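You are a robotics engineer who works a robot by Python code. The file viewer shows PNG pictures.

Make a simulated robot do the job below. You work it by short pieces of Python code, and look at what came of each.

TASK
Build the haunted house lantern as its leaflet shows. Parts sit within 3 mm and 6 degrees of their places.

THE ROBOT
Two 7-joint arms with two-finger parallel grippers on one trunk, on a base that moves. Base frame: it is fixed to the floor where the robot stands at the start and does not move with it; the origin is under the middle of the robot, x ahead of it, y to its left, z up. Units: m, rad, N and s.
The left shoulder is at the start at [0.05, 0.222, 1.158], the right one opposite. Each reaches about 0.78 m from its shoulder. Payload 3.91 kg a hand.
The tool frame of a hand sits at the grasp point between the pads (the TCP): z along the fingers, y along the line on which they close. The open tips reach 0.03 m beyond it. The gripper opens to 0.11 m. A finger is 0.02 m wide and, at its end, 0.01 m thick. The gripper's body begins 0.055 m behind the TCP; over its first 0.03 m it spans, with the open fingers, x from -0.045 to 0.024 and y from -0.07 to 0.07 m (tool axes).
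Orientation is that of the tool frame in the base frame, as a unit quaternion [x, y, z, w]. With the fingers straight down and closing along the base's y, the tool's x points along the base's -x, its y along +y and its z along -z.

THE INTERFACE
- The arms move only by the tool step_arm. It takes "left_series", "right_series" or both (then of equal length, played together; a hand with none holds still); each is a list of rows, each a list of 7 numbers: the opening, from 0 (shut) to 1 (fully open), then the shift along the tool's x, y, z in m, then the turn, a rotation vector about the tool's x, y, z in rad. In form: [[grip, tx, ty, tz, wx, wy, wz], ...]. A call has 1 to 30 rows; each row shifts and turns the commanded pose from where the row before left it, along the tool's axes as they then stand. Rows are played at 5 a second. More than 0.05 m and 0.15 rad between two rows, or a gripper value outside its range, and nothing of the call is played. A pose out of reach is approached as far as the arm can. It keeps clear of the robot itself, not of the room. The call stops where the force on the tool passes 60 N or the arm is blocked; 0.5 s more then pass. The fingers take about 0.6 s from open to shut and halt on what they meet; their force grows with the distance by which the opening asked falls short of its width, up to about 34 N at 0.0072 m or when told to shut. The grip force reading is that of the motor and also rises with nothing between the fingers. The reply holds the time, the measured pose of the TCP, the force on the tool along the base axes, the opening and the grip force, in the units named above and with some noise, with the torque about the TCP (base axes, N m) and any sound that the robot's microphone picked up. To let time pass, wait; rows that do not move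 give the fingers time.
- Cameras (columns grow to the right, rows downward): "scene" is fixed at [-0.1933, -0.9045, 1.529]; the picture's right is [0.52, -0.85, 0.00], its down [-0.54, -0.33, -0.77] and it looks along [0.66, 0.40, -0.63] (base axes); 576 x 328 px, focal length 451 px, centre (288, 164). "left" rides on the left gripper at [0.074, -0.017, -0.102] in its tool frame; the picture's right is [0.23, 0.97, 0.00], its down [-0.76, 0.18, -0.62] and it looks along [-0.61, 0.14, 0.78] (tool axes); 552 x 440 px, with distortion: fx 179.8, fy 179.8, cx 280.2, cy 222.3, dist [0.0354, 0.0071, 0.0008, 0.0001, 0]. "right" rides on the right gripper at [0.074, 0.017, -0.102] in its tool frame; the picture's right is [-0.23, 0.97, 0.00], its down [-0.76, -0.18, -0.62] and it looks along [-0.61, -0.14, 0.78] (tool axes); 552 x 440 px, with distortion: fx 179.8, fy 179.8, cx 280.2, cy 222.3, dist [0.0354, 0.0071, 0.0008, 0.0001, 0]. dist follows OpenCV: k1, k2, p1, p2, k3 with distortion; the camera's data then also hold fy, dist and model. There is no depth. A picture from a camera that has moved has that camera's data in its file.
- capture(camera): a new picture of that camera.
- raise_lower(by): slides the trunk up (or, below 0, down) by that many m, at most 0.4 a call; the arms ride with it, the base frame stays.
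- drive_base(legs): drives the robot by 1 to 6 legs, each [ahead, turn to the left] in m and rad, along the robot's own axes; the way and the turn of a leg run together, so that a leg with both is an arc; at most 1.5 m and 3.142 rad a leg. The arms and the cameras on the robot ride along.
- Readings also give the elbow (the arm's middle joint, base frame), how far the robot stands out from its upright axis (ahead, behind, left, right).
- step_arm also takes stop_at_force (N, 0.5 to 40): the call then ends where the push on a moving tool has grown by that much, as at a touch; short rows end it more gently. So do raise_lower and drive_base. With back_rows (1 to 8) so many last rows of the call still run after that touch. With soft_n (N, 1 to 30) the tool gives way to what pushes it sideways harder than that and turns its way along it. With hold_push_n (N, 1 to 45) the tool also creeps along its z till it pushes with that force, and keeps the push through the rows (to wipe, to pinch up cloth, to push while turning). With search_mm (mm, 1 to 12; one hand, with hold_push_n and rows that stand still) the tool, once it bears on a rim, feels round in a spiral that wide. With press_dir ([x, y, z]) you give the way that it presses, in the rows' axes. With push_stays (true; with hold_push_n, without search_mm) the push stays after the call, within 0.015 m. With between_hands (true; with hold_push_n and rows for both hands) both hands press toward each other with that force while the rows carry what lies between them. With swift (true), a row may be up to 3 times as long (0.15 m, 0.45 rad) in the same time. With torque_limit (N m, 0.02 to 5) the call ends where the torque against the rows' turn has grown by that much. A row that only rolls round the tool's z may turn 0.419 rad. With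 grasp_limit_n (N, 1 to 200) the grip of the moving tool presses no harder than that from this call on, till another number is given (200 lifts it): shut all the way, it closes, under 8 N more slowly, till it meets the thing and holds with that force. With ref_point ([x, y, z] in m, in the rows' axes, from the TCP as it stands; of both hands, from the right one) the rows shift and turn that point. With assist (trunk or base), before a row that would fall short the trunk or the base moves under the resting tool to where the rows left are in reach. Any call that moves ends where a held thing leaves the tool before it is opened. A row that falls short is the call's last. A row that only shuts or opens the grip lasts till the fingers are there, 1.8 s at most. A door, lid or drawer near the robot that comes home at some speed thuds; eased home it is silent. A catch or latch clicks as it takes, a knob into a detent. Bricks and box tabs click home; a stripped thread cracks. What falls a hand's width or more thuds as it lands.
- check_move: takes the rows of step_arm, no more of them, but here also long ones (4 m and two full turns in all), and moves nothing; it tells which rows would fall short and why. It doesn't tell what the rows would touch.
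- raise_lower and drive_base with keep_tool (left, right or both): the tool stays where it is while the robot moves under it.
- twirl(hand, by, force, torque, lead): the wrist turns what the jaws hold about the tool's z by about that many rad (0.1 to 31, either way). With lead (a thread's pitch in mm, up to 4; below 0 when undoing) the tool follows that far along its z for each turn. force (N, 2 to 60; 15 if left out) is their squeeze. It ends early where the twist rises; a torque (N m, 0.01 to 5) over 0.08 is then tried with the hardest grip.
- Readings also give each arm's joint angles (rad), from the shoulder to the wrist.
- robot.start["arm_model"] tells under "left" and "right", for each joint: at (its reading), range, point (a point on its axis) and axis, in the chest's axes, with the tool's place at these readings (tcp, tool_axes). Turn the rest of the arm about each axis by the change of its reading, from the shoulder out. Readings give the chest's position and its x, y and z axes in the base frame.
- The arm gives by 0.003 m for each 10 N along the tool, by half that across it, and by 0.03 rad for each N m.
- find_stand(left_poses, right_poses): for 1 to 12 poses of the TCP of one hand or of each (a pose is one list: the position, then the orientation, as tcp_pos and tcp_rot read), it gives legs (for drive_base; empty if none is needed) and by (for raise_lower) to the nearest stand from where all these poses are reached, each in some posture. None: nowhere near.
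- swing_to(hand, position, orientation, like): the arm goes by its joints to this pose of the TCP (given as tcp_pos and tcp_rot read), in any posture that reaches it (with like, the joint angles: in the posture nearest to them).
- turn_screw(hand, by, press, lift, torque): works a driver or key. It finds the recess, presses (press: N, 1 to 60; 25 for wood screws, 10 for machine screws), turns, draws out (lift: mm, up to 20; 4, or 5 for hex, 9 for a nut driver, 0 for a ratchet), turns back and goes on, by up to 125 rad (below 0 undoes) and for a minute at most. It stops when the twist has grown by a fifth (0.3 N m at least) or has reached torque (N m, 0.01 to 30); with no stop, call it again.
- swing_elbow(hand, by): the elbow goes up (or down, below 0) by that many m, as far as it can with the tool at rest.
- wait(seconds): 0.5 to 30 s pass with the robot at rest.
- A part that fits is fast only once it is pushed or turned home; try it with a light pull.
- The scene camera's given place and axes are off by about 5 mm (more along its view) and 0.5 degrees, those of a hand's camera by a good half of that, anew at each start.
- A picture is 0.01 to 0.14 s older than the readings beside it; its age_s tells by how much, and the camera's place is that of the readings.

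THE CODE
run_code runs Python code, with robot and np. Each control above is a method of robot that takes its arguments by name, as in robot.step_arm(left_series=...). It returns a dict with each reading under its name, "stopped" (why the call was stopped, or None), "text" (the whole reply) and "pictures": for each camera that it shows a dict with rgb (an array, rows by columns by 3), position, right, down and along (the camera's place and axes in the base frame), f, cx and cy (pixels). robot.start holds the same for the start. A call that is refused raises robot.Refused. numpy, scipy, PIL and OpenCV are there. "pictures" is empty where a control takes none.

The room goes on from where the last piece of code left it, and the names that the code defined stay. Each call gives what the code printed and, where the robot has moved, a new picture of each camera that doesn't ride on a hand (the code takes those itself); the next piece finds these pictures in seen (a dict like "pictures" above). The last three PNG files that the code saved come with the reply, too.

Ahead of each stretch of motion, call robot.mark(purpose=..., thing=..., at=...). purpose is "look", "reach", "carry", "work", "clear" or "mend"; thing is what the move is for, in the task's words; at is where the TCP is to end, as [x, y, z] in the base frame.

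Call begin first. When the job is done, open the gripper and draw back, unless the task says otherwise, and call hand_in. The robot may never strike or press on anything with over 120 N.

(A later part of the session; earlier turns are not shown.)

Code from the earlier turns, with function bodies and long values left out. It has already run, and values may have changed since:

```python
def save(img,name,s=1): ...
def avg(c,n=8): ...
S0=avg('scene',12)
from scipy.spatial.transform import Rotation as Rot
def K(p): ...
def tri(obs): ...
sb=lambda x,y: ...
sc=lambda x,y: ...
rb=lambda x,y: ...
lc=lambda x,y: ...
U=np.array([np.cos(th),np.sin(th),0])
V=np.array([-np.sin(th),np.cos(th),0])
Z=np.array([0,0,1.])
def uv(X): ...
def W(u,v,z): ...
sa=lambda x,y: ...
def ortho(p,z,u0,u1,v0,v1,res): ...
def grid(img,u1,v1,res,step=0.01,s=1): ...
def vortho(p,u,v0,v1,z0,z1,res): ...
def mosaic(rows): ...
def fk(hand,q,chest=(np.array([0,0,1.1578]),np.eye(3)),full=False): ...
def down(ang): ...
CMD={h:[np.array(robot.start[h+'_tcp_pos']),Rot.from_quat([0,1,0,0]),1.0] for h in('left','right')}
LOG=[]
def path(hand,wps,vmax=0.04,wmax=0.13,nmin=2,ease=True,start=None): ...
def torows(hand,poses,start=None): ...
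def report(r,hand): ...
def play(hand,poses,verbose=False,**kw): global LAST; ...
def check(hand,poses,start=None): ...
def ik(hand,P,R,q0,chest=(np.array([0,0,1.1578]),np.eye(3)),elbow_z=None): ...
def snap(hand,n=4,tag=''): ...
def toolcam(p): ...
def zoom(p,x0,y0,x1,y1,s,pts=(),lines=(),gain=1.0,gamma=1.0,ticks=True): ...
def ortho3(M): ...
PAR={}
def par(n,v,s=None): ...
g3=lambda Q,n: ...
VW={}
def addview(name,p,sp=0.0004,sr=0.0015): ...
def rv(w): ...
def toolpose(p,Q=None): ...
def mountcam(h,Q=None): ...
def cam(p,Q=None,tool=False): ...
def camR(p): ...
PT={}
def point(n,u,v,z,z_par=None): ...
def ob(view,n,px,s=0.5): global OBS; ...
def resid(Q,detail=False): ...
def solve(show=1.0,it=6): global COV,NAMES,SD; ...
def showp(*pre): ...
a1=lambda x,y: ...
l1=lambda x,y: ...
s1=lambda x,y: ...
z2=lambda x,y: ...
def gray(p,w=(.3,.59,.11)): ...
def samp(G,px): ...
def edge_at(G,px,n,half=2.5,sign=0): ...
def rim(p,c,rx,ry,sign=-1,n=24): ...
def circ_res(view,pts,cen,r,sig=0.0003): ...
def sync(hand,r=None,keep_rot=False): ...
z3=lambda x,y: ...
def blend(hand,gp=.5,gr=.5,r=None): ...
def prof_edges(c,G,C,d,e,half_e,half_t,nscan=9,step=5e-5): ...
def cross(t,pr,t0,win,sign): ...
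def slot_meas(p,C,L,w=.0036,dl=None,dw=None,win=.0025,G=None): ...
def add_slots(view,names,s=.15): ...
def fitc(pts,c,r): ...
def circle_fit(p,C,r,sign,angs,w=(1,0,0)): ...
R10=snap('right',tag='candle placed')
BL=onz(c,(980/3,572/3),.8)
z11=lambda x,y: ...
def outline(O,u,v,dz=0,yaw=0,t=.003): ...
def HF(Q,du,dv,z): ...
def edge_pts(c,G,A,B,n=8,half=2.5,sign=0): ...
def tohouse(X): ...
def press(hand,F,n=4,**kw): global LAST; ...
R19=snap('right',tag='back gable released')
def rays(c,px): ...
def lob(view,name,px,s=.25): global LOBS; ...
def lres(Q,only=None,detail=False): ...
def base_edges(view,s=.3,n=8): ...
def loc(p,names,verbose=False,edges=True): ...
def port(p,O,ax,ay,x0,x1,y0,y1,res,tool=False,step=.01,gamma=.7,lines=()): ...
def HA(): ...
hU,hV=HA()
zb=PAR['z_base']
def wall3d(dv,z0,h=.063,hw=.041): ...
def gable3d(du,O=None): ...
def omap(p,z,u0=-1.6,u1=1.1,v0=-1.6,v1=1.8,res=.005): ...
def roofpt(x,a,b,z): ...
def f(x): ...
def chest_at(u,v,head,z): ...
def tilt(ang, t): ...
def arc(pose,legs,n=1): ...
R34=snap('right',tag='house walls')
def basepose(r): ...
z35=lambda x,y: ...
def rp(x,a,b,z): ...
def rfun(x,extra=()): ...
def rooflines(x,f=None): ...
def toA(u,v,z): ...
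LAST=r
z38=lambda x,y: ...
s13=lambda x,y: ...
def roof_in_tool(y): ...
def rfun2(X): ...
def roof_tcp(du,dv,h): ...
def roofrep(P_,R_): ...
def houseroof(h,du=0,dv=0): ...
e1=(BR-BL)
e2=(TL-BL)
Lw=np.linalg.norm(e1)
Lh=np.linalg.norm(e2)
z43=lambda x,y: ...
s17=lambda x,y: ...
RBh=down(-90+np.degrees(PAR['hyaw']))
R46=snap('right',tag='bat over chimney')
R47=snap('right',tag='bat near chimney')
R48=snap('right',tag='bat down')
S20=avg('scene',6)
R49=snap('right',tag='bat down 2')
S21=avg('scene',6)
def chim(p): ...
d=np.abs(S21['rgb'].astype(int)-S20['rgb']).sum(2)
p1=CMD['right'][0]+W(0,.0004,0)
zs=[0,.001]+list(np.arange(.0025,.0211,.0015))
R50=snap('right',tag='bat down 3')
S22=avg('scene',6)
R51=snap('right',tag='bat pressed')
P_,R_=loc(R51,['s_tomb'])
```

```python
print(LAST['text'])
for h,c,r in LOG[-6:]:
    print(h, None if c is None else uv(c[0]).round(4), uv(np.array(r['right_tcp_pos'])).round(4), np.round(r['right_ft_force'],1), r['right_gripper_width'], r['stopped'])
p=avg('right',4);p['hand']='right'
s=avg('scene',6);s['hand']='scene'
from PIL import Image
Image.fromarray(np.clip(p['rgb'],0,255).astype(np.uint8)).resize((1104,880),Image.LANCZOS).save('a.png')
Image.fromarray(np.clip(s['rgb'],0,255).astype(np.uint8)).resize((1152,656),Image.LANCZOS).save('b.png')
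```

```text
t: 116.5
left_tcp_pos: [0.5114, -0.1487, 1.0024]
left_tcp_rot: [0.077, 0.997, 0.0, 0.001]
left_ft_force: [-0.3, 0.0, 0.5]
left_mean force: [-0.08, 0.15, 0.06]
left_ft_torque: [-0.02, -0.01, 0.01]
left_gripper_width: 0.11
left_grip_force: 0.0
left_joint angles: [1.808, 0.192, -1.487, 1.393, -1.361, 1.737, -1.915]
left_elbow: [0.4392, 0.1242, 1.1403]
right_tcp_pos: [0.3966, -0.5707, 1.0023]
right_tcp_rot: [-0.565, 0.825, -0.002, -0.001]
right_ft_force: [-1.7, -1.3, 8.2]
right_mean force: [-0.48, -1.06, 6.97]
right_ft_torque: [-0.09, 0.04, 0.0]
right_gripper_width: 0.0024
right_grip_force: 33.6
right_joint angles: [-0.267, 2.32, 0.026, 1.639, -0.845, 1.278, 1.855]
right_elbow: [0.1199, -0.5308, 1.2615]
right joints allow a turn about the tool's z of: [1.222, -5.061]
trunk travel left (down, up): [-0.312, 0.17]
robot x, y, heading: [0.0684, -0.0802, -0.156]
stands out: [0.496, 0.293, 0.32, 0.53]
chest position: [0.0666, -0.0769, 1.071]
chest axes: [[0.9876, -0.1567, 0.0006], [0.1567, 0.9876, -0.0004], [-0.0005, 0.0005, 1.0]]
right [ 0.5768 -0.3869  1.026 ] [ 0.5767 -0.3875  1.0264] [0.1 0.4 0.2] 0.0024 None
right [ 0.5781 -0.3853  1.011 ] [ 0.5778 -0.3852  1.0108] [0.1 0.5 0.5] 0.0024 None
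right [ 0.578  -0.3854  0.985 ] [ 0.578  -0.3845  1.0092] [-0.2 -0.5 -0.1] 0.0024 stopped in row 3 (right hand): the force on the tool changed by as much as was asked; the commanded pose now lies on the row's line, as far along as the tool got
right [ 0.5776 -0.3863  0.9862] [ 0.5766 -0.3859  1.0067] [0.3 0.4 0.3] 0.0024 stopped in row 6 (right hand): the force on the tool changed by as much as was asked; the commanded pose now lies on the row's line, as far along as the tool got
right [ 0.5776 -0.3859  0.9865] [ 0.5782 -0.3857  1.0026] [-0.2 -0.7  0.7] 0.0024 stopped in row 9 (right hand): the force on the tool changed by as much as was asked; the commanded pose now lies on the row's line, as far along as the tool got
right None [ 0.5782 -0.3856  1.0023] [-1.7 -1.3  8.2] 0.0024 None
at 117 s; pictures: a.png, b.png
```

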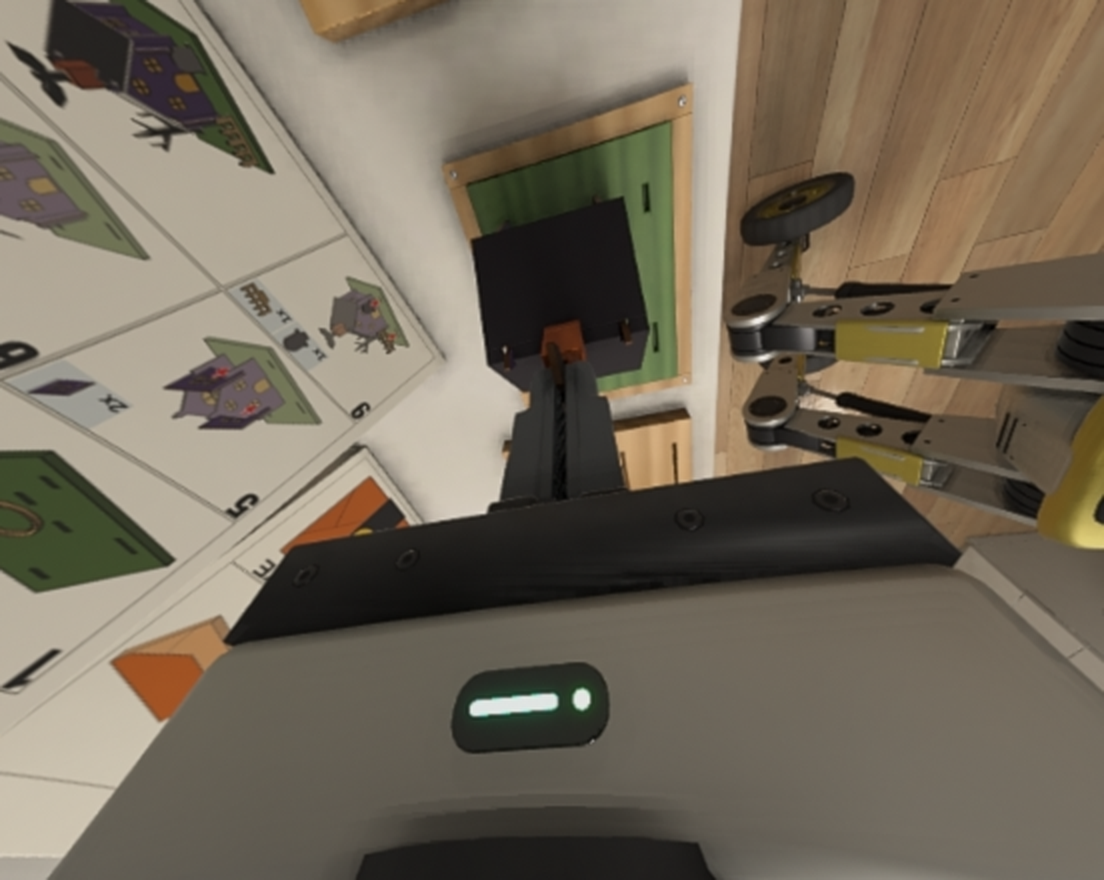

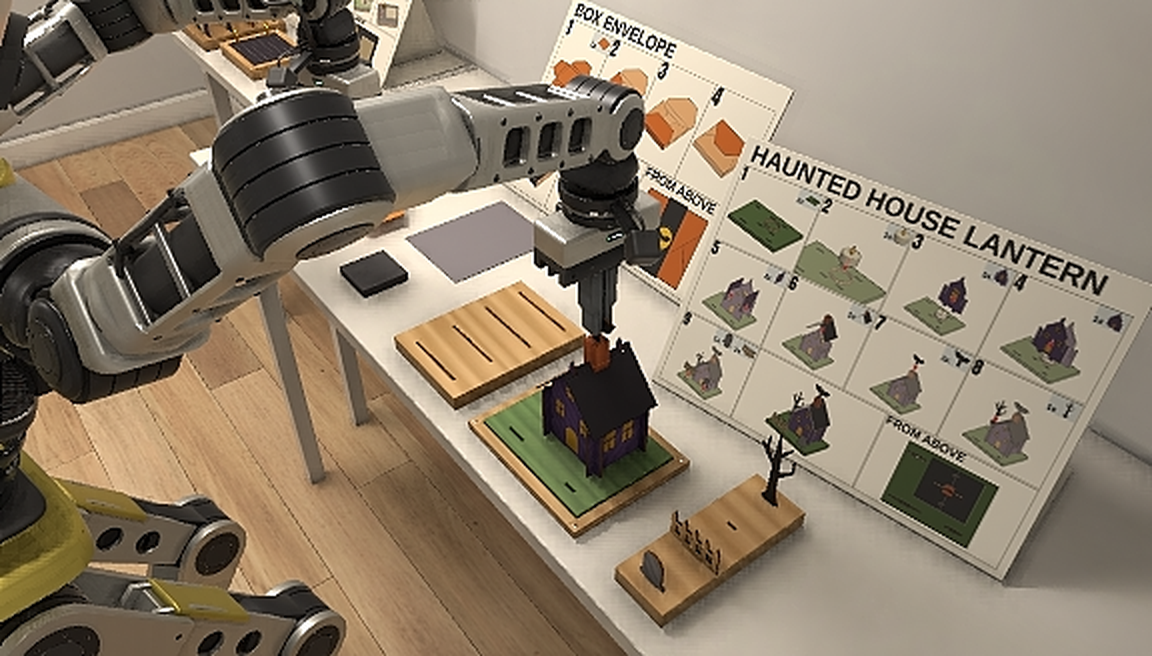

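```python
from scipy.spatial import cKDTree
def boxpts(lo,hi,st=0.002):
    ax=[np.linspace(l,h,max(2,int(np.ceil((h-l)/st))+1)) for l,h in zip(lo,hi)]
    G=np.stack(np.meshgrid(*ax,indexing='ij'),-1).reshape(-1,3)
    m=np.zeros(len(G),bool)
    for k in range(3):m|=np.isclose(G[:,k],lo[k])|np.isclose(G[:,k],hi[k])
    return G[m]
hu,hv=0.5768,-0.3869
def hbox(a,b,st=0.0015):
    G=boxpts(np.array(a)*1e-3,np.array(b)*1e-3,st)
    return np.array([HF(PAR,0,0,zb)])*0+ (W(hu,hv,zb)+np.outer(G[:,0],hU)+np.outer(G[:,1],hV)+np.outer(G[:,2],Z))
def ubox(a,b,st=0.002):
    G=boxpts(a,b,st);return np.outer(G[:,0],U)+np.outer(G[:,1],V)+np.outer(G[:,2],Z)
print(W(.5,-.4,1), ubox([.5,-.4,1],[.501,-.399,1.001])[0])
OB={}
OB['walls']=np.r_[hbox([-41,36,0],[41,39,64]),hbox([-41,-39,0],[41,-36,64])]
OB['gables']=np.r_[hbox([-31.5,-48,0],[-28.5,48,64]),hbox([28.5,-48,0],[31.5,48,64]),hbox([-31.5,-4,64],[-28.5,4,131]),hbox([28.5,-4,64],[31.5,4,131])]
a,b=np.meshgrid(np.arange(-42,42.1,1.5),np.arange(-50,50.1,1.0));a=a.ravel()*1e-3;b=b.ravel()*1e-3
OB['roof']=W(hu,hv,zb)+np.outer(a,hU)+np.outer(b,hV)+np.outer(0.117-np.abs(b)*(54/49),Z)
OB['chim']=hbox([-11,-11,105],[11,11,142])
OB['bat']=hbox([-2,-28,141],[2,28,177])
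OB['base']=hbox([-85,-100,-1],[60,100,0],0.003)
OB['rack2']=ubox([.475,-.60,.80],[.69,-.525,.8185],.003)
OB['tomb']=ubox([.5035,-.579,.8185],[.5065,-.547,.859]);OB['fence']=ubox([.5555,-.596,.8185],[.5585,-.530,.854]);OB['tree']=ubox([.6595,-.585,.8185],[.6625,-.539,.916])
def handpts(g):
    w=g*0.055;out={}
    out['fing']=np.r_[tuple(boxpts([-.01,min(s*w,s*(w+t)),z0],[.01,max(s*w,s*(w+t)),z1],.002) for s in(1,-1) for t,z0,z1 in((.01,.013,.03),(.015,-.055,.013)))]
    out['body']=np.r_[boxpts([-.045,-.07,-.085],[.024,.07,-.055],.005),boxpts([-.05,-.07,-.125],[.05,.07,-.085],.006),boxpts([-.05,-.05,-.26],[.05,.05,-.125],.008)]
    out['cam']=boxpts([.05,-.008,-.125],[.097,.042,-.08],.004)
    return out
def clear(poses,skip=(),held=None,sub=3,start=None):
    T={k:cKDTree(v) for k,v in OB.items() if k not in skip};res={}
    pp=[tuple(start or CMD['right'])]+list(poses)
    for i in range(len(poses)):
        for f in np.linspace(0,1,sub+1)[1:]:
            P_=pp[i][0]*(1-f)+pp[i+1][0]*f;R_=pp[i][1]*Rot.from_rotvec(f*(pp[i][1].inv()*pp[i+1][1]).as_rotvec());g=pp[i][2]*(1-f)+pp[i+1][2]*f
            H=handpts(g)
            if held is not None:H['held']=held
            for hn,X in H.items():
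                Y=R_.apply(X)+P_
                for k,t in T.items():
                    d=t.query(Y,distance_upper_bound=.04)[0].min()
                    if d<res.get((hn,k),(.04,0))[0]:res[(hn,k)]=(d,i)
    print('clear mm:',{f'{a}-{b}':(round(d*1e3,1),i) for (a,b),(d,i) in sorted(res.items(),key=lambda x:x[1][0])})
RT=tilt(-90,-30);print(uv(RT.apply([0,0,1])),uv(RT.apply([1,0,0])),uv(RT.apply([0,1,0])))
st=(W(.5782,-.3856,1.003),CMD['right'][1],.14)
ps=path('right',[(W(.5782,-.3856,1.035),None,.14),(W(.615,-.45,1.045),tilt(-90,-13),.18),(W(.657,-.535,.995),tilt(-90,-28),.2),(W(.661,-.547,.96),RT,.2)],start=st)
print(len(ps));clear(ps,start=st)
for p_,r_,g_ in ps:print(uv(p_).round(4),round(g_,2))
```

```text
[ 0.3186 -0.5554  1.    ] [ 0.3186 -0.5554  1.    ]
[-0.    -0.5   -0.866] [ 0.    -0.866  0.5  ] [-1. -0.  0.]
9
clear mm: {'fing-bat': (np.float64(4.3), 0), 'fing-tree': (np.float64(16.1), 8), 'fing-chim': (np.float64(22.8), 0), 'fing-gables': (np.float64(35.1), 0)}
[ 0.5782 -0.3856  1.0224] 0.14
[ 0.5802 -0.3891  1.0381] 0.15
[ 0.5988 -0.421   1.0436] 0.17
[ 0.618  -0.4557  1.0447] 0.18
[ 0.6342 -0.4867  1.035 ] 0.19
[ 0.6487 -0.5159  1.0159] 0.19
[ 0.6574 -0.5362  0.9931] 0.2
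[ 0.6604 -0.5445  0.971 ] 0.2
[ 0.661 -0.547  0.96 ] 0.2
at 117 s; pictures: none, as the robot has not moved
```

```python
R_=CMD['right'][1]
CMD['right'][0]=W(.5776,-.3859,.9993)
robot.mark(purpose='clear',thing='bat',at=list(map(float,W(.5776,-.3859,1.036))))
ps=[(W(.5776,-.3859,1.0013),R_,0.0),(W(.5776,-.3859,1.0018),R_,0.14),(W(.5776,-.3859,1.0018),R_,0.14),(W(.5776,-.3859,1.012),R_,0.14),(W(.5776,-.3859,1.029),R_,0.14),(W(.5776,-.3859,1.036),R_,0.14)]
r=play('right',ps)
p=snap('right',tag='bat released');s=avg('scene',8);s['hand']='scene'
Image.fromarray(np.clip(p['rgb'],0,255).astype(np.uint8)).crop((190,60,370,230)).resize((1080,1020),Image.LANCZOS).save('a.png')
Image.fromarray(np.clip(s['rgb'],0,255).astype(np.uint8)).crop((230,130,420,320)).resize((1140,1140),Image.LANCZOS).save('b.png')
```

```text
right t 118.3 uvz [ 0.5768 -0.3863  1.0341] err mm [-0.8 -0.4 -1.9] rot err deg [-0.09  0.06  0.05] F [ 0.2  0.3 -0.1] T [-0.01  0.02  0.01] w 0.0155 gf 0.0 stopped None
["right joints allow a turn about the tool's z of: [1.222, -5.061]"]
at 118 s; pictures: scene, a.png, b.png
```

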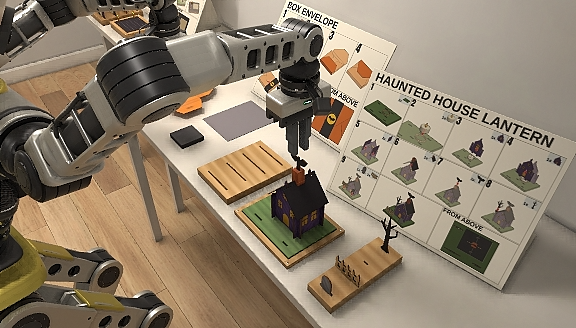

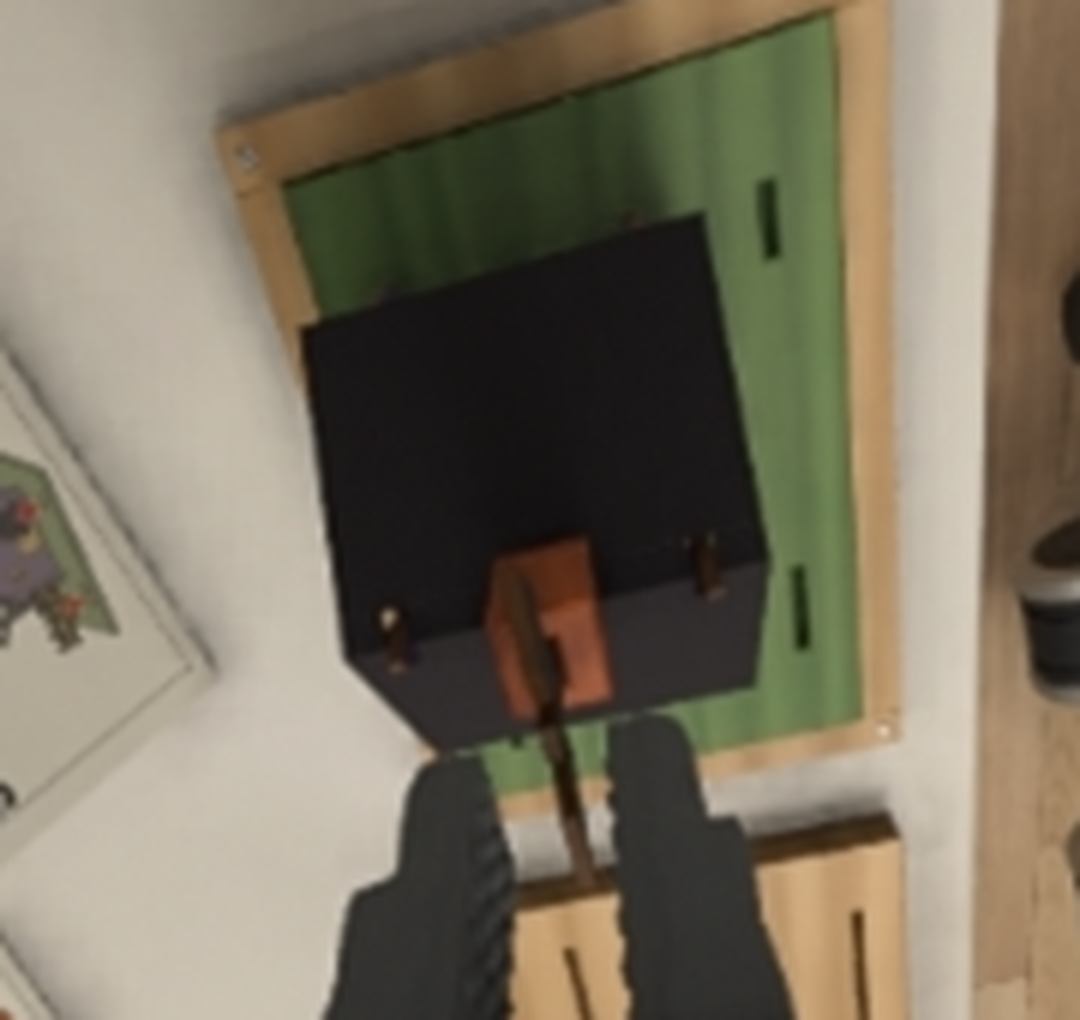

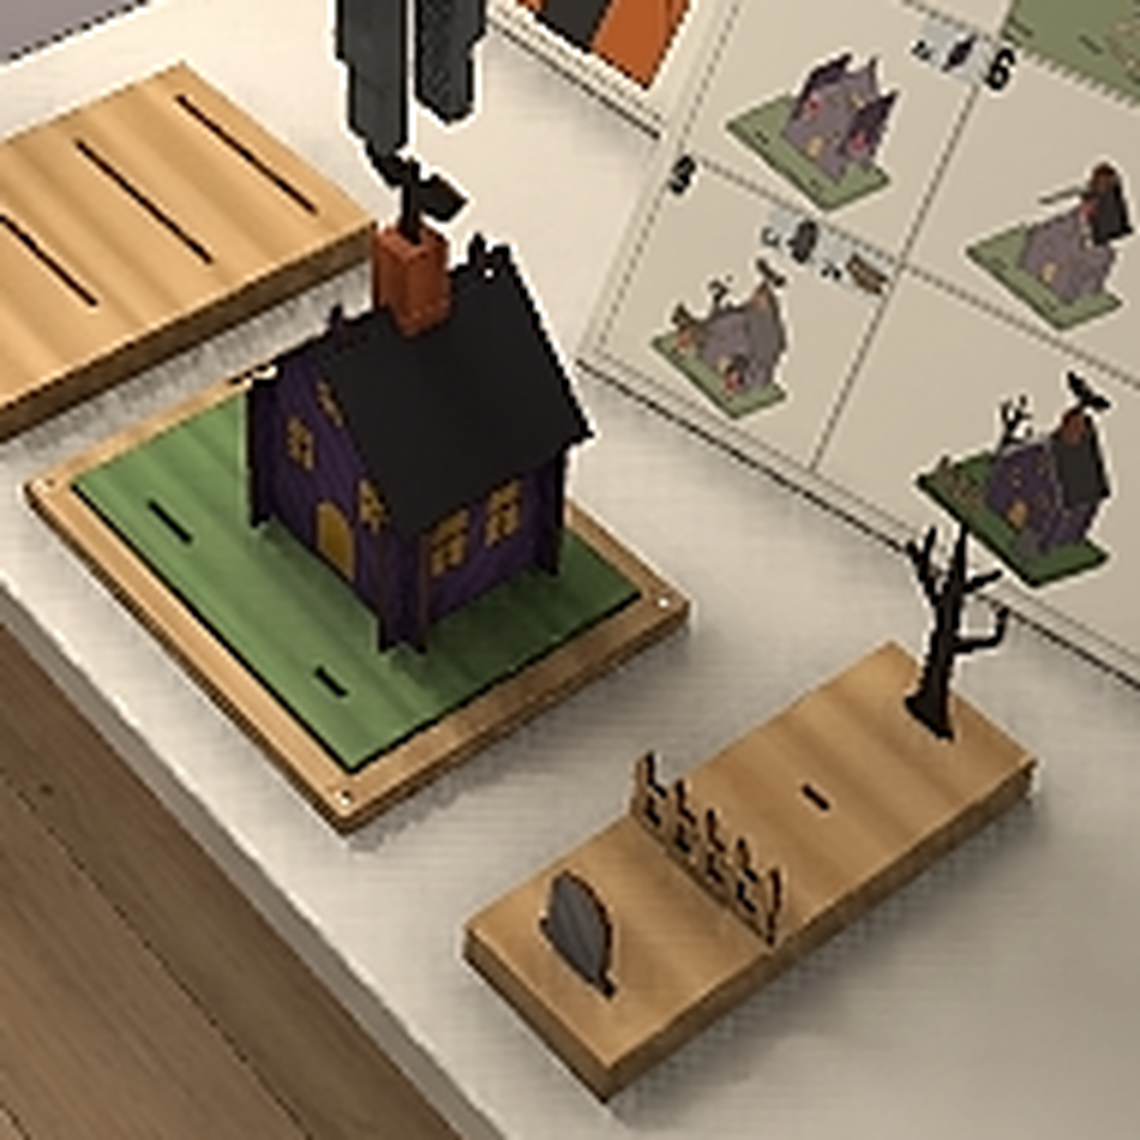

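```python
s=avg('scene',16);s['hand']='scene';addview('S23',s)
O=W(hu,hv,zb)
a=port(s,O,-hV,Z,-.04,.04,.115,.19,.00015,gamma=.6)
print([k for k in VW if k.startswith('S')])
s0=VW['S0'] if 'S0' in VW else S0
b=port(s0,W(.609,-.563,.8185),-V,Z,-.04,.04,-.015,.06,.00015,gamma=.6)
save(mosaic([[a,b]]),'a.png')
save(mosaic([[zoom(s,375,188,420,232,14,gamma=.7),zoom(s,425,170,475,212,14,gamma=.7)]]),'b.png')
```

```text
['S', 'S2', 'S9', 'S13', 'S14', 'S15', 'S16', 'S18', 'S19', 'S20', 'S21', 'S22', 'S23']
at 118 s; pictures: a.png, b.png
```

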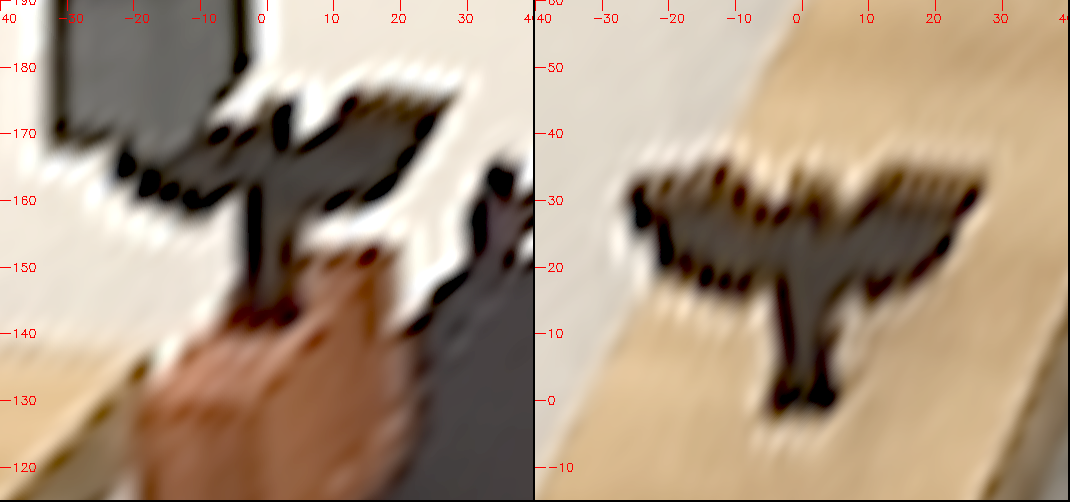

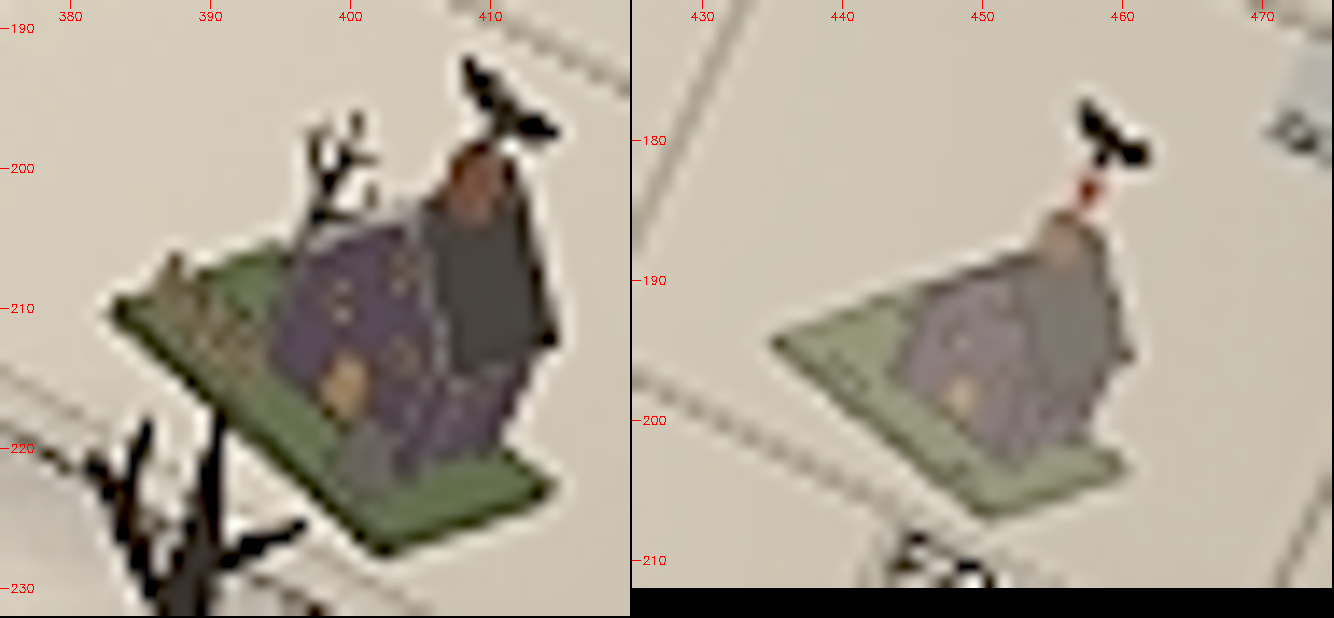

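```python
blend('right',.3,.5)
ps=path('right',[(W(.612,-.448,1.043),tilt(-90,-12),.18),(W(.656,-.533,.995),tilt(-90,-27),.2),(W(.661,-.547,.955),RT,.2)])
clear(ps);check('right',ps)
robot.mark(purpose='reach',thing='tree',at=list(map(float,W(.661,-.547,.891))))
r=play('right',ps)
p=snap('right',tag='over tree');addview('R52',p)
save(p['rgb'],'a.png',2)
```

```text
clear mm: {'fing-tree': (np.float64(12.4), 7), 'fing-bat': (np.float64(15.2), 0)}
every row is in reach
right t 120.4 uvz [ 0.6612 -0.5471  0.9533] err mm [ 0.2 -0.1 -1.7] rot err deg [ 0.24 -0.06  0.01] F [ 0.1 -0.2  0.5] T [-0.04  0.03 -0.03] w 0.0214 gf 0.0 stopped None
["right joints allow a turn about the tool's z of: [1.396, -4.712]"]
at 120 s; pictures: scene, a.png
```

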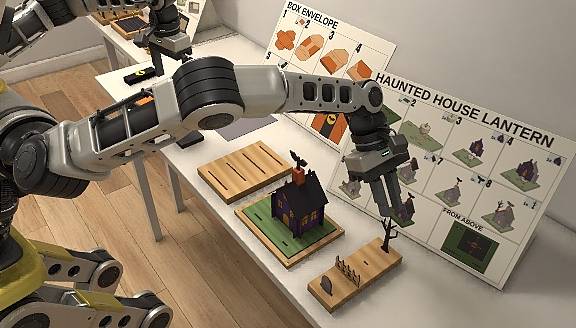

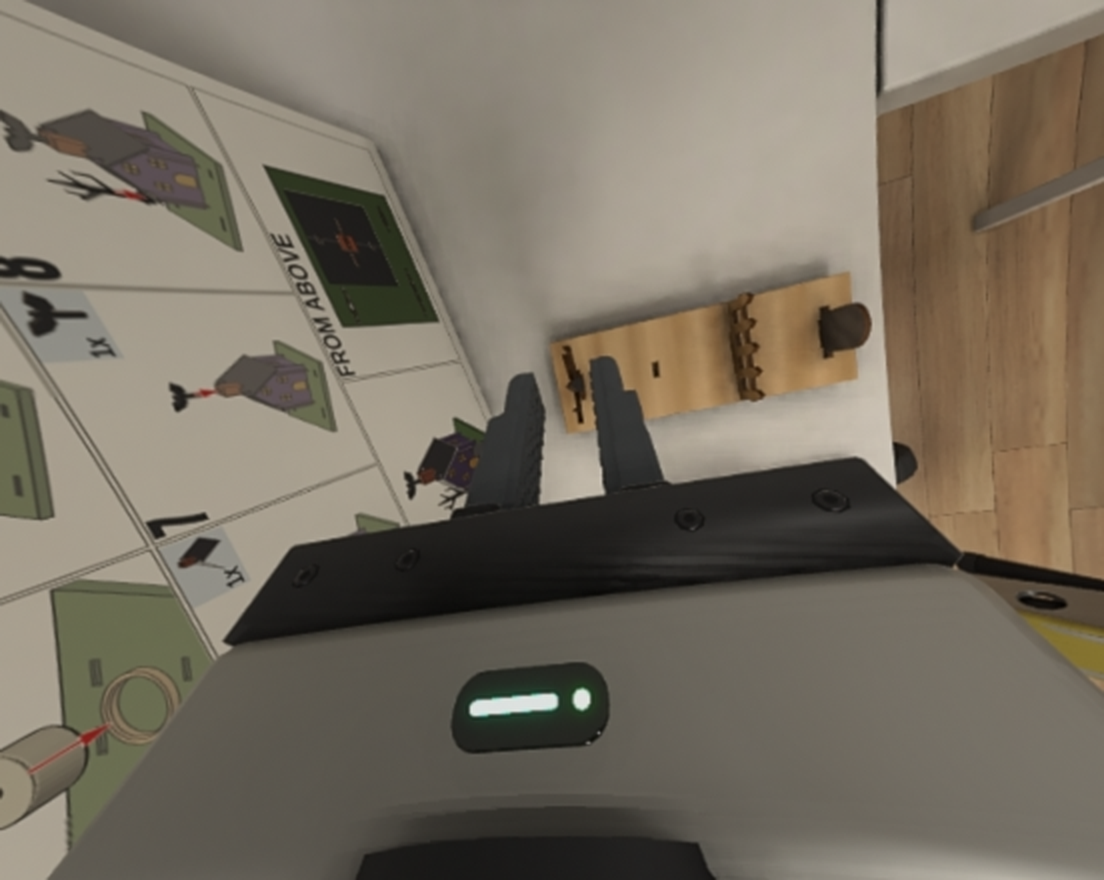

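```python
p=snap('right',n=10,tag='over tree');addview('R53',p)
a=port(p,W(0,0,.8185),U,V,.475,.69,-.61,-.515,.0002,gamma=.7)
b=port(p,W(0,0,.89),U,V,.63,.69,-.60,-.525,.0002,gamma=.7)
save(mosaic([[a],[b]]),'a.png')
s=avg('scene',12);s['hand']='scene';addview('S24',s)
a=port(s,W(.661,-.563,.8185),-V,Z,-.04,.04,-.015,.125,.0002,gamma=.7)
b=port(s,W(.557,-.563,.8185),-V,Z,-.045,.045,-.015,.06,.0002,gamma=.7)
c=port(s,W(.505,-.563,.8185),-V,Z,-.04,.04,-.015,.06,.0002,gamma=.7)
save(mosaic([[a,mosaic([[b],[c]])]]),'b.png')
z=np.array(Image.fromarray(p['rgb']).crop((0,40,235,225)).rotate(-90,expand=True).resize((185*6,235*6),Image.BICUBIC));save(z,'c.png')
```

```text
at 120 s; pictures: a.png, b.png, c.png
```

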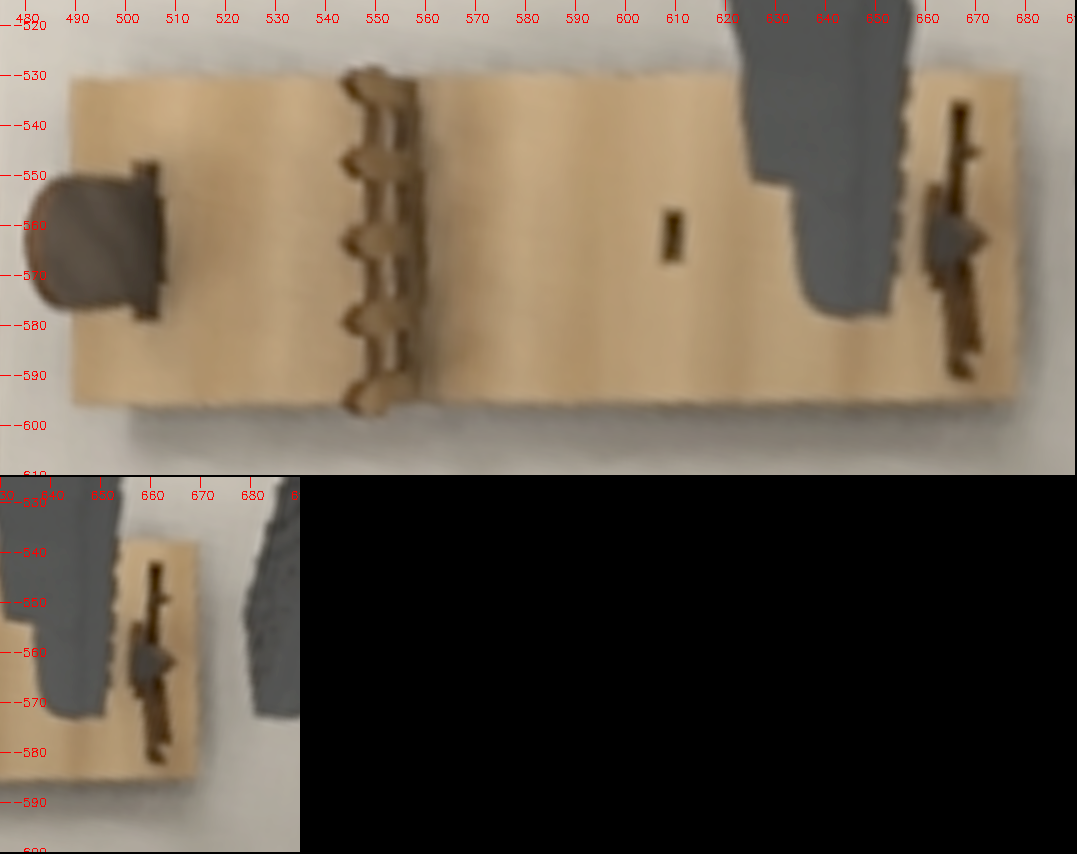

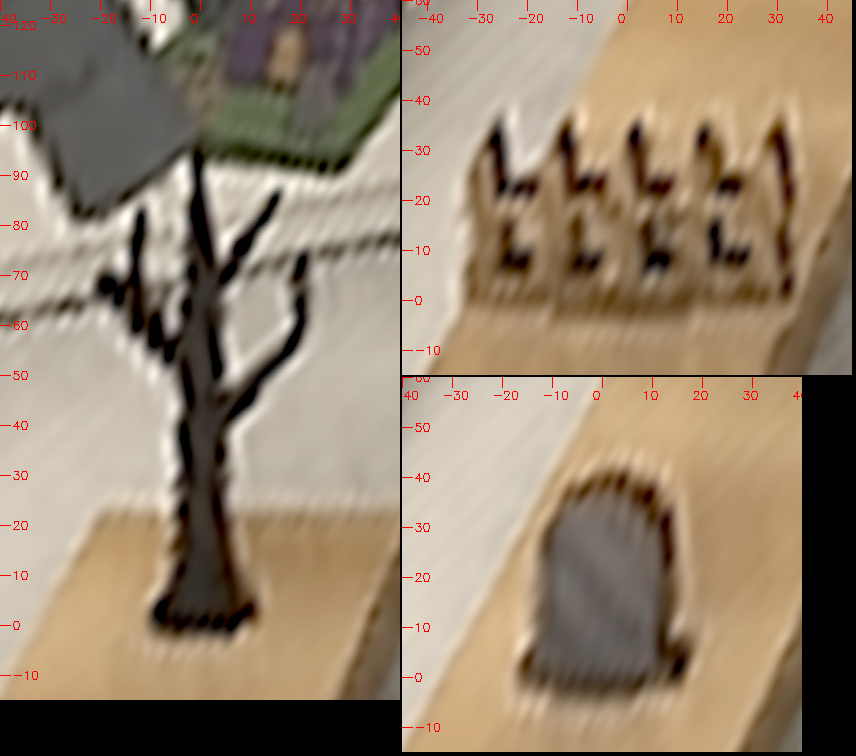

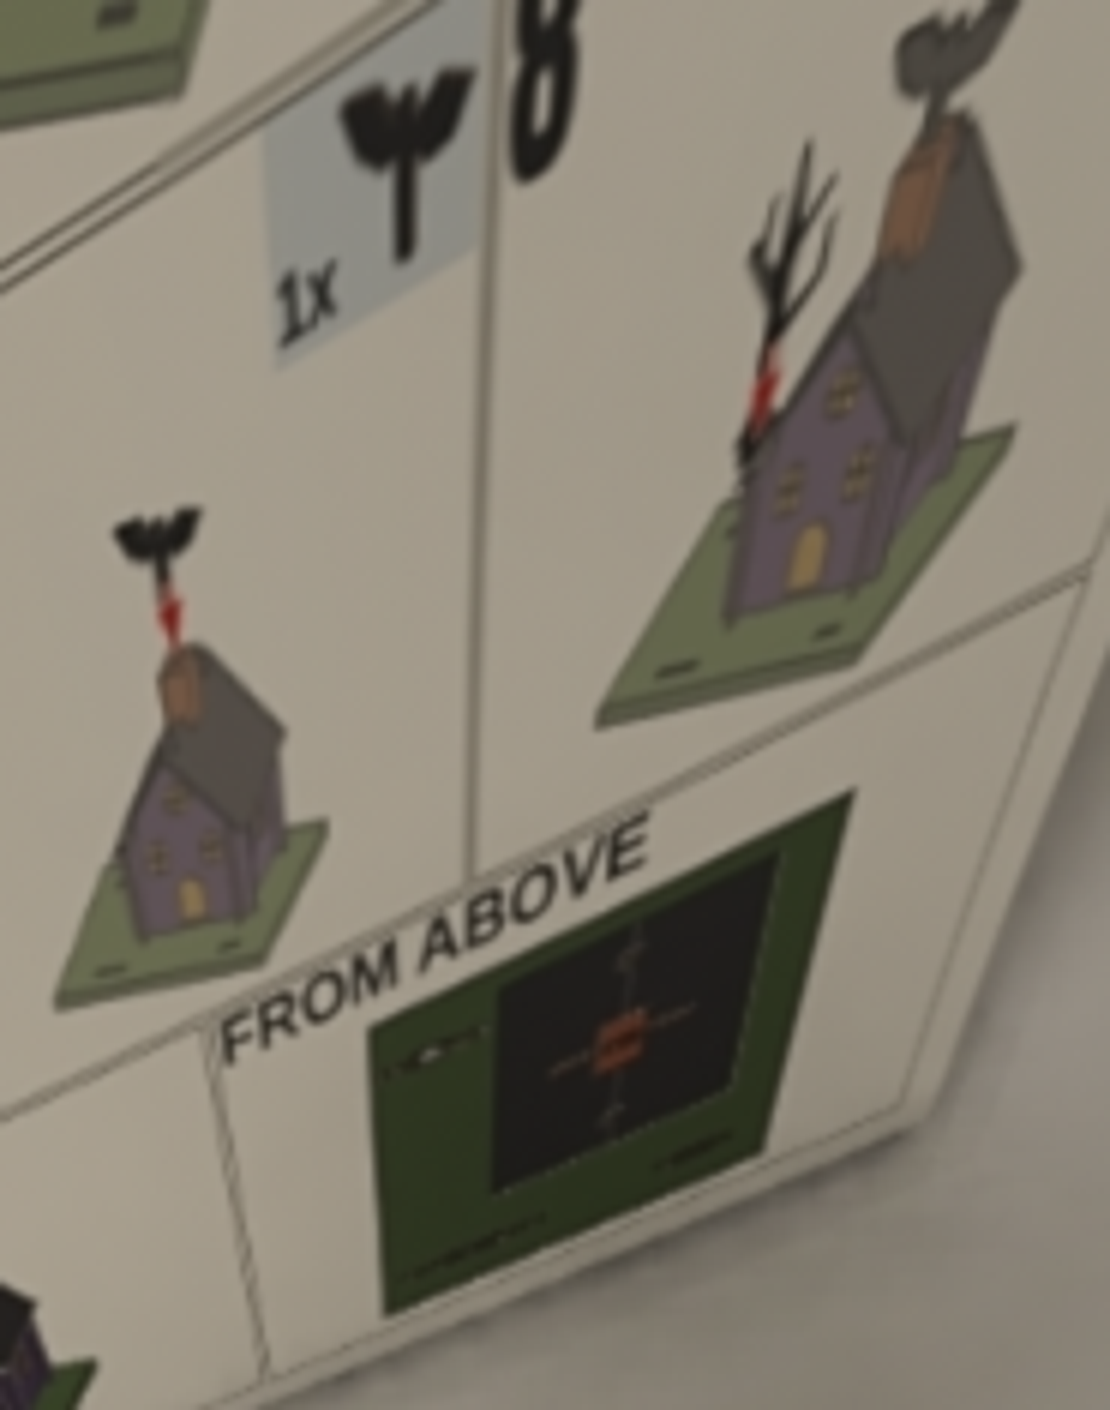

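```python
PG=W(.6608,-.5505,.8885)
ps=path('right',[(PG,RT,.13)],vmax=.025)
r=play('right',ps)
p=snap('right',n=8,tag='at tree');addview('R54',p)
def toolview(p,zs,x0=-.035,x1=.035,y0=-.02,y1=.02,res=.0001,Rn=None):
    # views on level planes (true vertical), in the tool's frame: offsets from the TCP in u and v
    Rn=Rn or p['cmd'][1];Ri=Rn.inv()
    return [port(p,Ri.apply(Z*z),Ri.apply(U),Ri.apply(V),y0,y1,x0,x1,res,tool=True,step=.005,gamma=.6) for z in zs]
save(mosaic([toolview(p,[.8185-.8885,.87-.8885,.89-.8885],x0=-.045,x1=.025)]),'a.png')
save(zoom(p,240,150,330,250,10,gamma=.6),'b.png')
```

```text
right t 121.9 uvz [ 0.6606 -0.5491  0.887 ] err mm [-0.2  1.4 -1.5] rot err deg [ 0.22 -0.08 -0.08] F [-0.2 -0.3  0.1] T [-0.01 -0.01 -0.03] w 0.0185 gf 0.1 stopped None
["right joints allow a turn about the tool's z of: [1.222, -4.712]"]
at 122 s; pictures: scene, a.png, b.png
```

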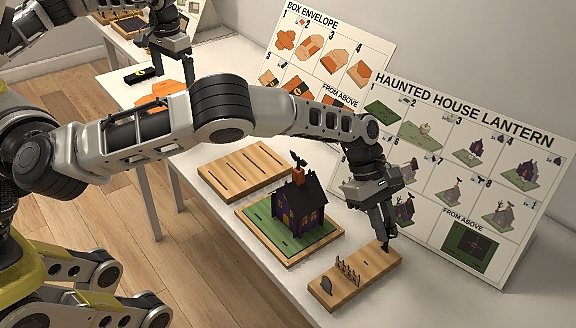

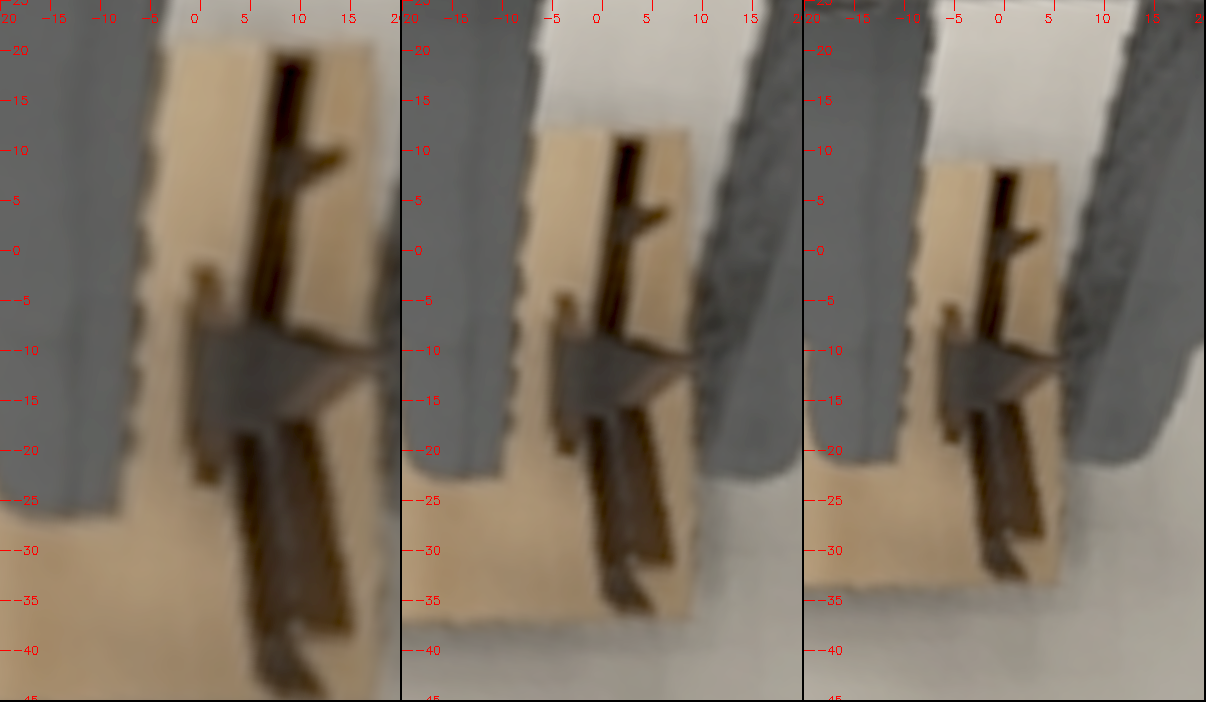

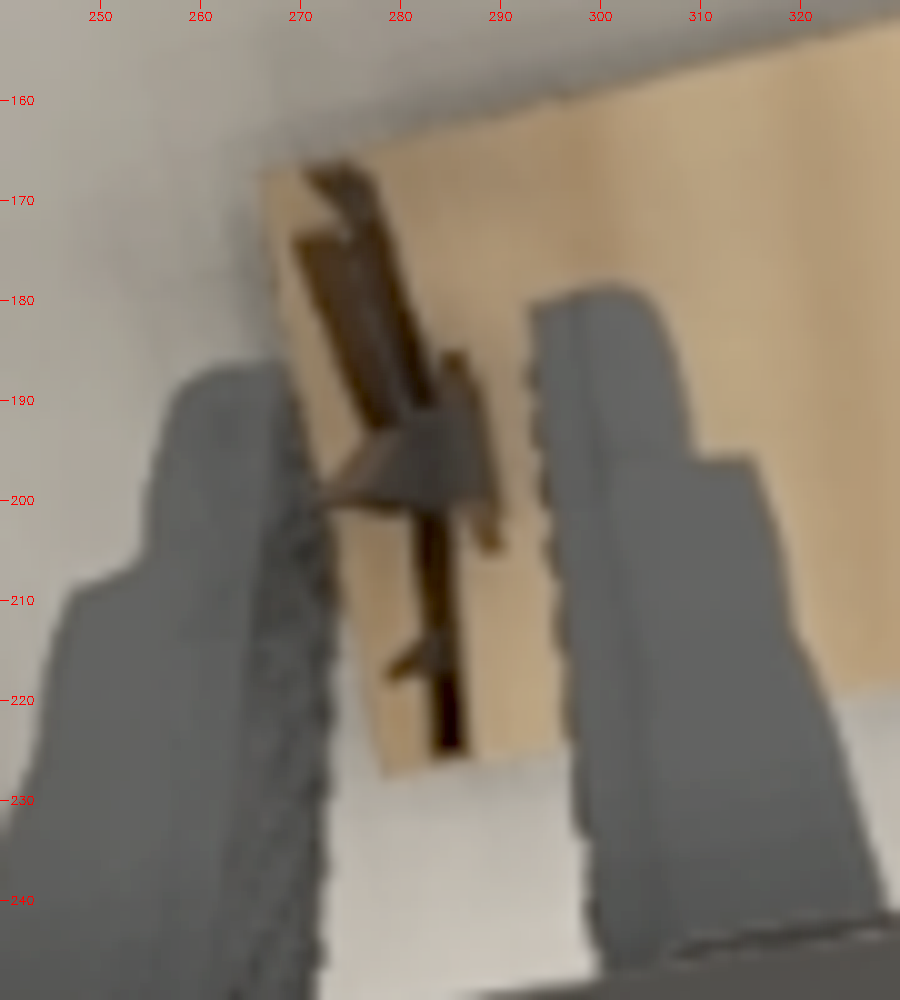

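```python
r=play('right',[(PG,RT,0.0)]*2)
pg=snap('right',n=8,tag='tree gripped');addview('R55',pg)
robot.mark(purpose='carry',thing='tree',at=list(map(float,W(hu+.0301,hv+.075+.0125,.883))))
ps=[(PG+Z*d,RT,0.0) for d in(.002,.005,.010,.017,.024)]
r=play('right',ps)
p=snap('right',n=8,tag='tree lifted');addview('R56',p)
save(mosaic([toolview(pg,[.8185-.8885,.89-.8885],x0=-.045,x1=.025)+toolview(p,[.8185-.8885,.8185-.8885-.024],x0=-.045,x1=.025)]),'a.png',.8)
s=avg('scene',12);s['hand']='scene';addview('S25',s)
save(port(s,W(.661,-.563,.8185),-V,Z,-.04,.04,-.015,.125,.00015,gamma=.7),'b.png')
```

```text
right t 122.4 uvz [ 0.6606 -0.5492  0.8873] err mm [-0.2  1.3 -1.2] rot err deg [ 0.22 -0.08 -0.08] F [ 0.1  0.3 -0.1] T [ 0.01  0.   -0.01] w 0.0026 gf 34.0 stopped None
["right joints allow a turn about the tool's z of: [1.222, -4.712]"]
right t 123.9 uvz [ 0.6602 -0.5506  0.9104] err mm [-0.6 -0.1 -2.1] rot err deg [ 0.22 -0.08 -0.08] F [-0.  -0.4  0.9] T [ 0.02 -0.01  0.  ] w 0.0026 gf 33.8 stopped None
["right joints allow a turn about the tool's z of: [1.396, -4.712]"]
at 124 s; pictures: scene, a.png, b.png
```

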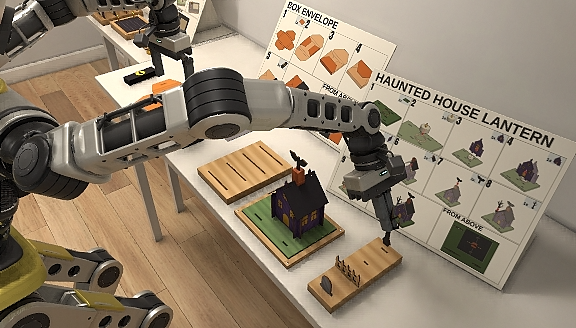

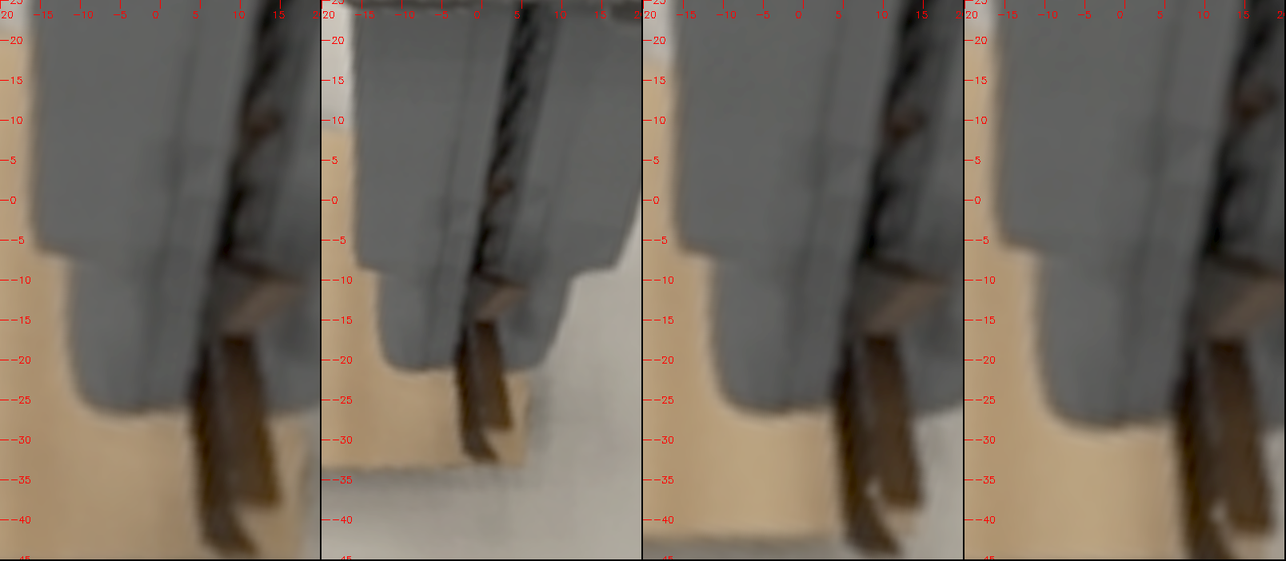

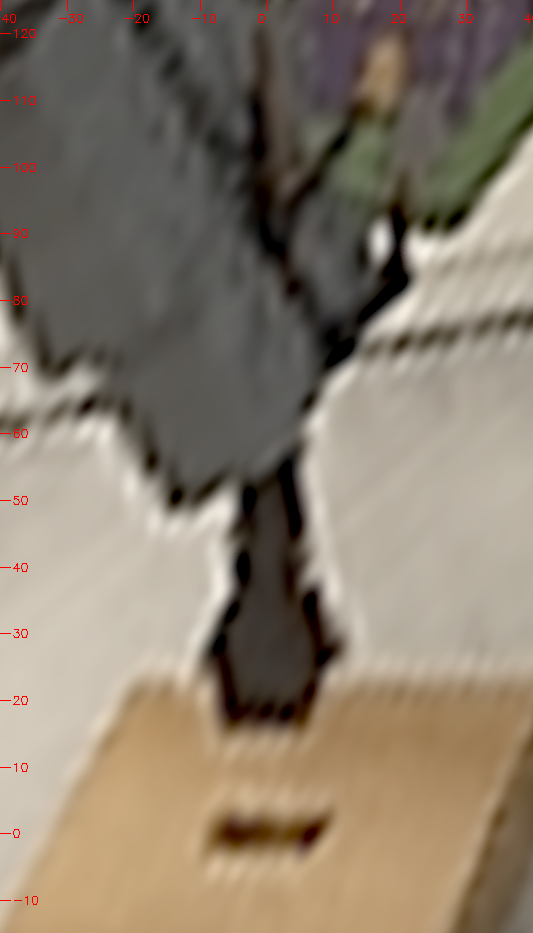

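```python
def heldpts(R,lo,hi):
    G=boxpts(lo,hi,.002);return R.inv().apply(np.outer(G[:,0],U)+np.outer(G[:,1],V)+np.outer(G[:,2],Z))
TAB=RT.inv().apply(U*.0003-V*.0125-Z*.0753)
HT=np.r_[heldpts(RT,[-.0015,-.0235,-.0753],[.0015,-.0015,-.03]),heldpts(RT,[-.0015,-.0355,-.03],[.0015,.0105,.03])]
a,b=np.meshgrid(np.linspace(-.6,1,160),np.linspace(0,.36,80));a=a.ravel();b=b.ravel()
e0=W(.699,-.346,.7995);e1=W(.779,-.757,.7995);nb=np.cross(Z,(e1-e0)/np.linalg.norm(e1-e0))
OB['leaf']=e0+np.outer(a,e1-e0)+np.outer(b,nb*.5+Z*.866);print(uv(nb))
ST=PT['s_tree'](PAR);print(uv(ST))
RP=tilt(-89.74,-30)
def target(S,R,TAB,h):return S+Z*h-R.apply(TAB)
PH=target(ST,RP,TAB,.010)+U*.0008+V*.0003;print(uv(PH))
ps=path('right',[(W(.661,-.53,.965),None,0),(W(.660,-.43,1.0),None,0),(W(.648,-.325,.995),RP,0),(W(.615,-.297,.955),RP,0),(PH,RP,0)])
clear(ps,skip=('tree',),held=HT);check('right',ps)
for p_,r_,g_ in ps:print(uv(p_).round(4))
```

```text
[0.9816 0.1911 0.    ]
[ 0.6064 -0.3118  0.8146]
[ 0.6068 -0.299   0.8999]
clear mm: {'held-roof': (np.float64(2.4), 11), 'held-gables': (np.float64(4.3), 11), 'held-base': (np.float64(10.0), 11), 'held-walls': (np.float64(13.3), 11), 'fing-roof': (np.float64(14.3), 11), 'fing-gables': (np.float64(16.1), 11), 'held-rack2': (np.float64(25.0), 0), 'fing-walls': (np.float64(25.1), 11), 'body-bat': (np.float64(25.5), 3), 'cam-bat': (np.float64(30.5), 11), 'held-bat': (np.float64(38.6), 10)}
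every row is in reach
[ 0.6609 -0.5466  0.9313]
[ 0.661  -0.5339  0.9602]
[ 0.6609 -0.5094  0.9793]
[ 0.6606 -0.4719  0.9937]
[ 0.66   -0.4325  1.    ]
[ 0.6582 -0.3932  0.9995]
[ 0.6539 -0.3531  0.9977]
[ 0.6472 -0.323   0.9945]
[ 0.624  -0.3011  0.9711]
[ 0.611  -0.2971  0.9388]
[ 0.6072 -0.298   0.9123]
[ 0.6068 -0.299   0.8999]
at 124 s; pictures: scene
```

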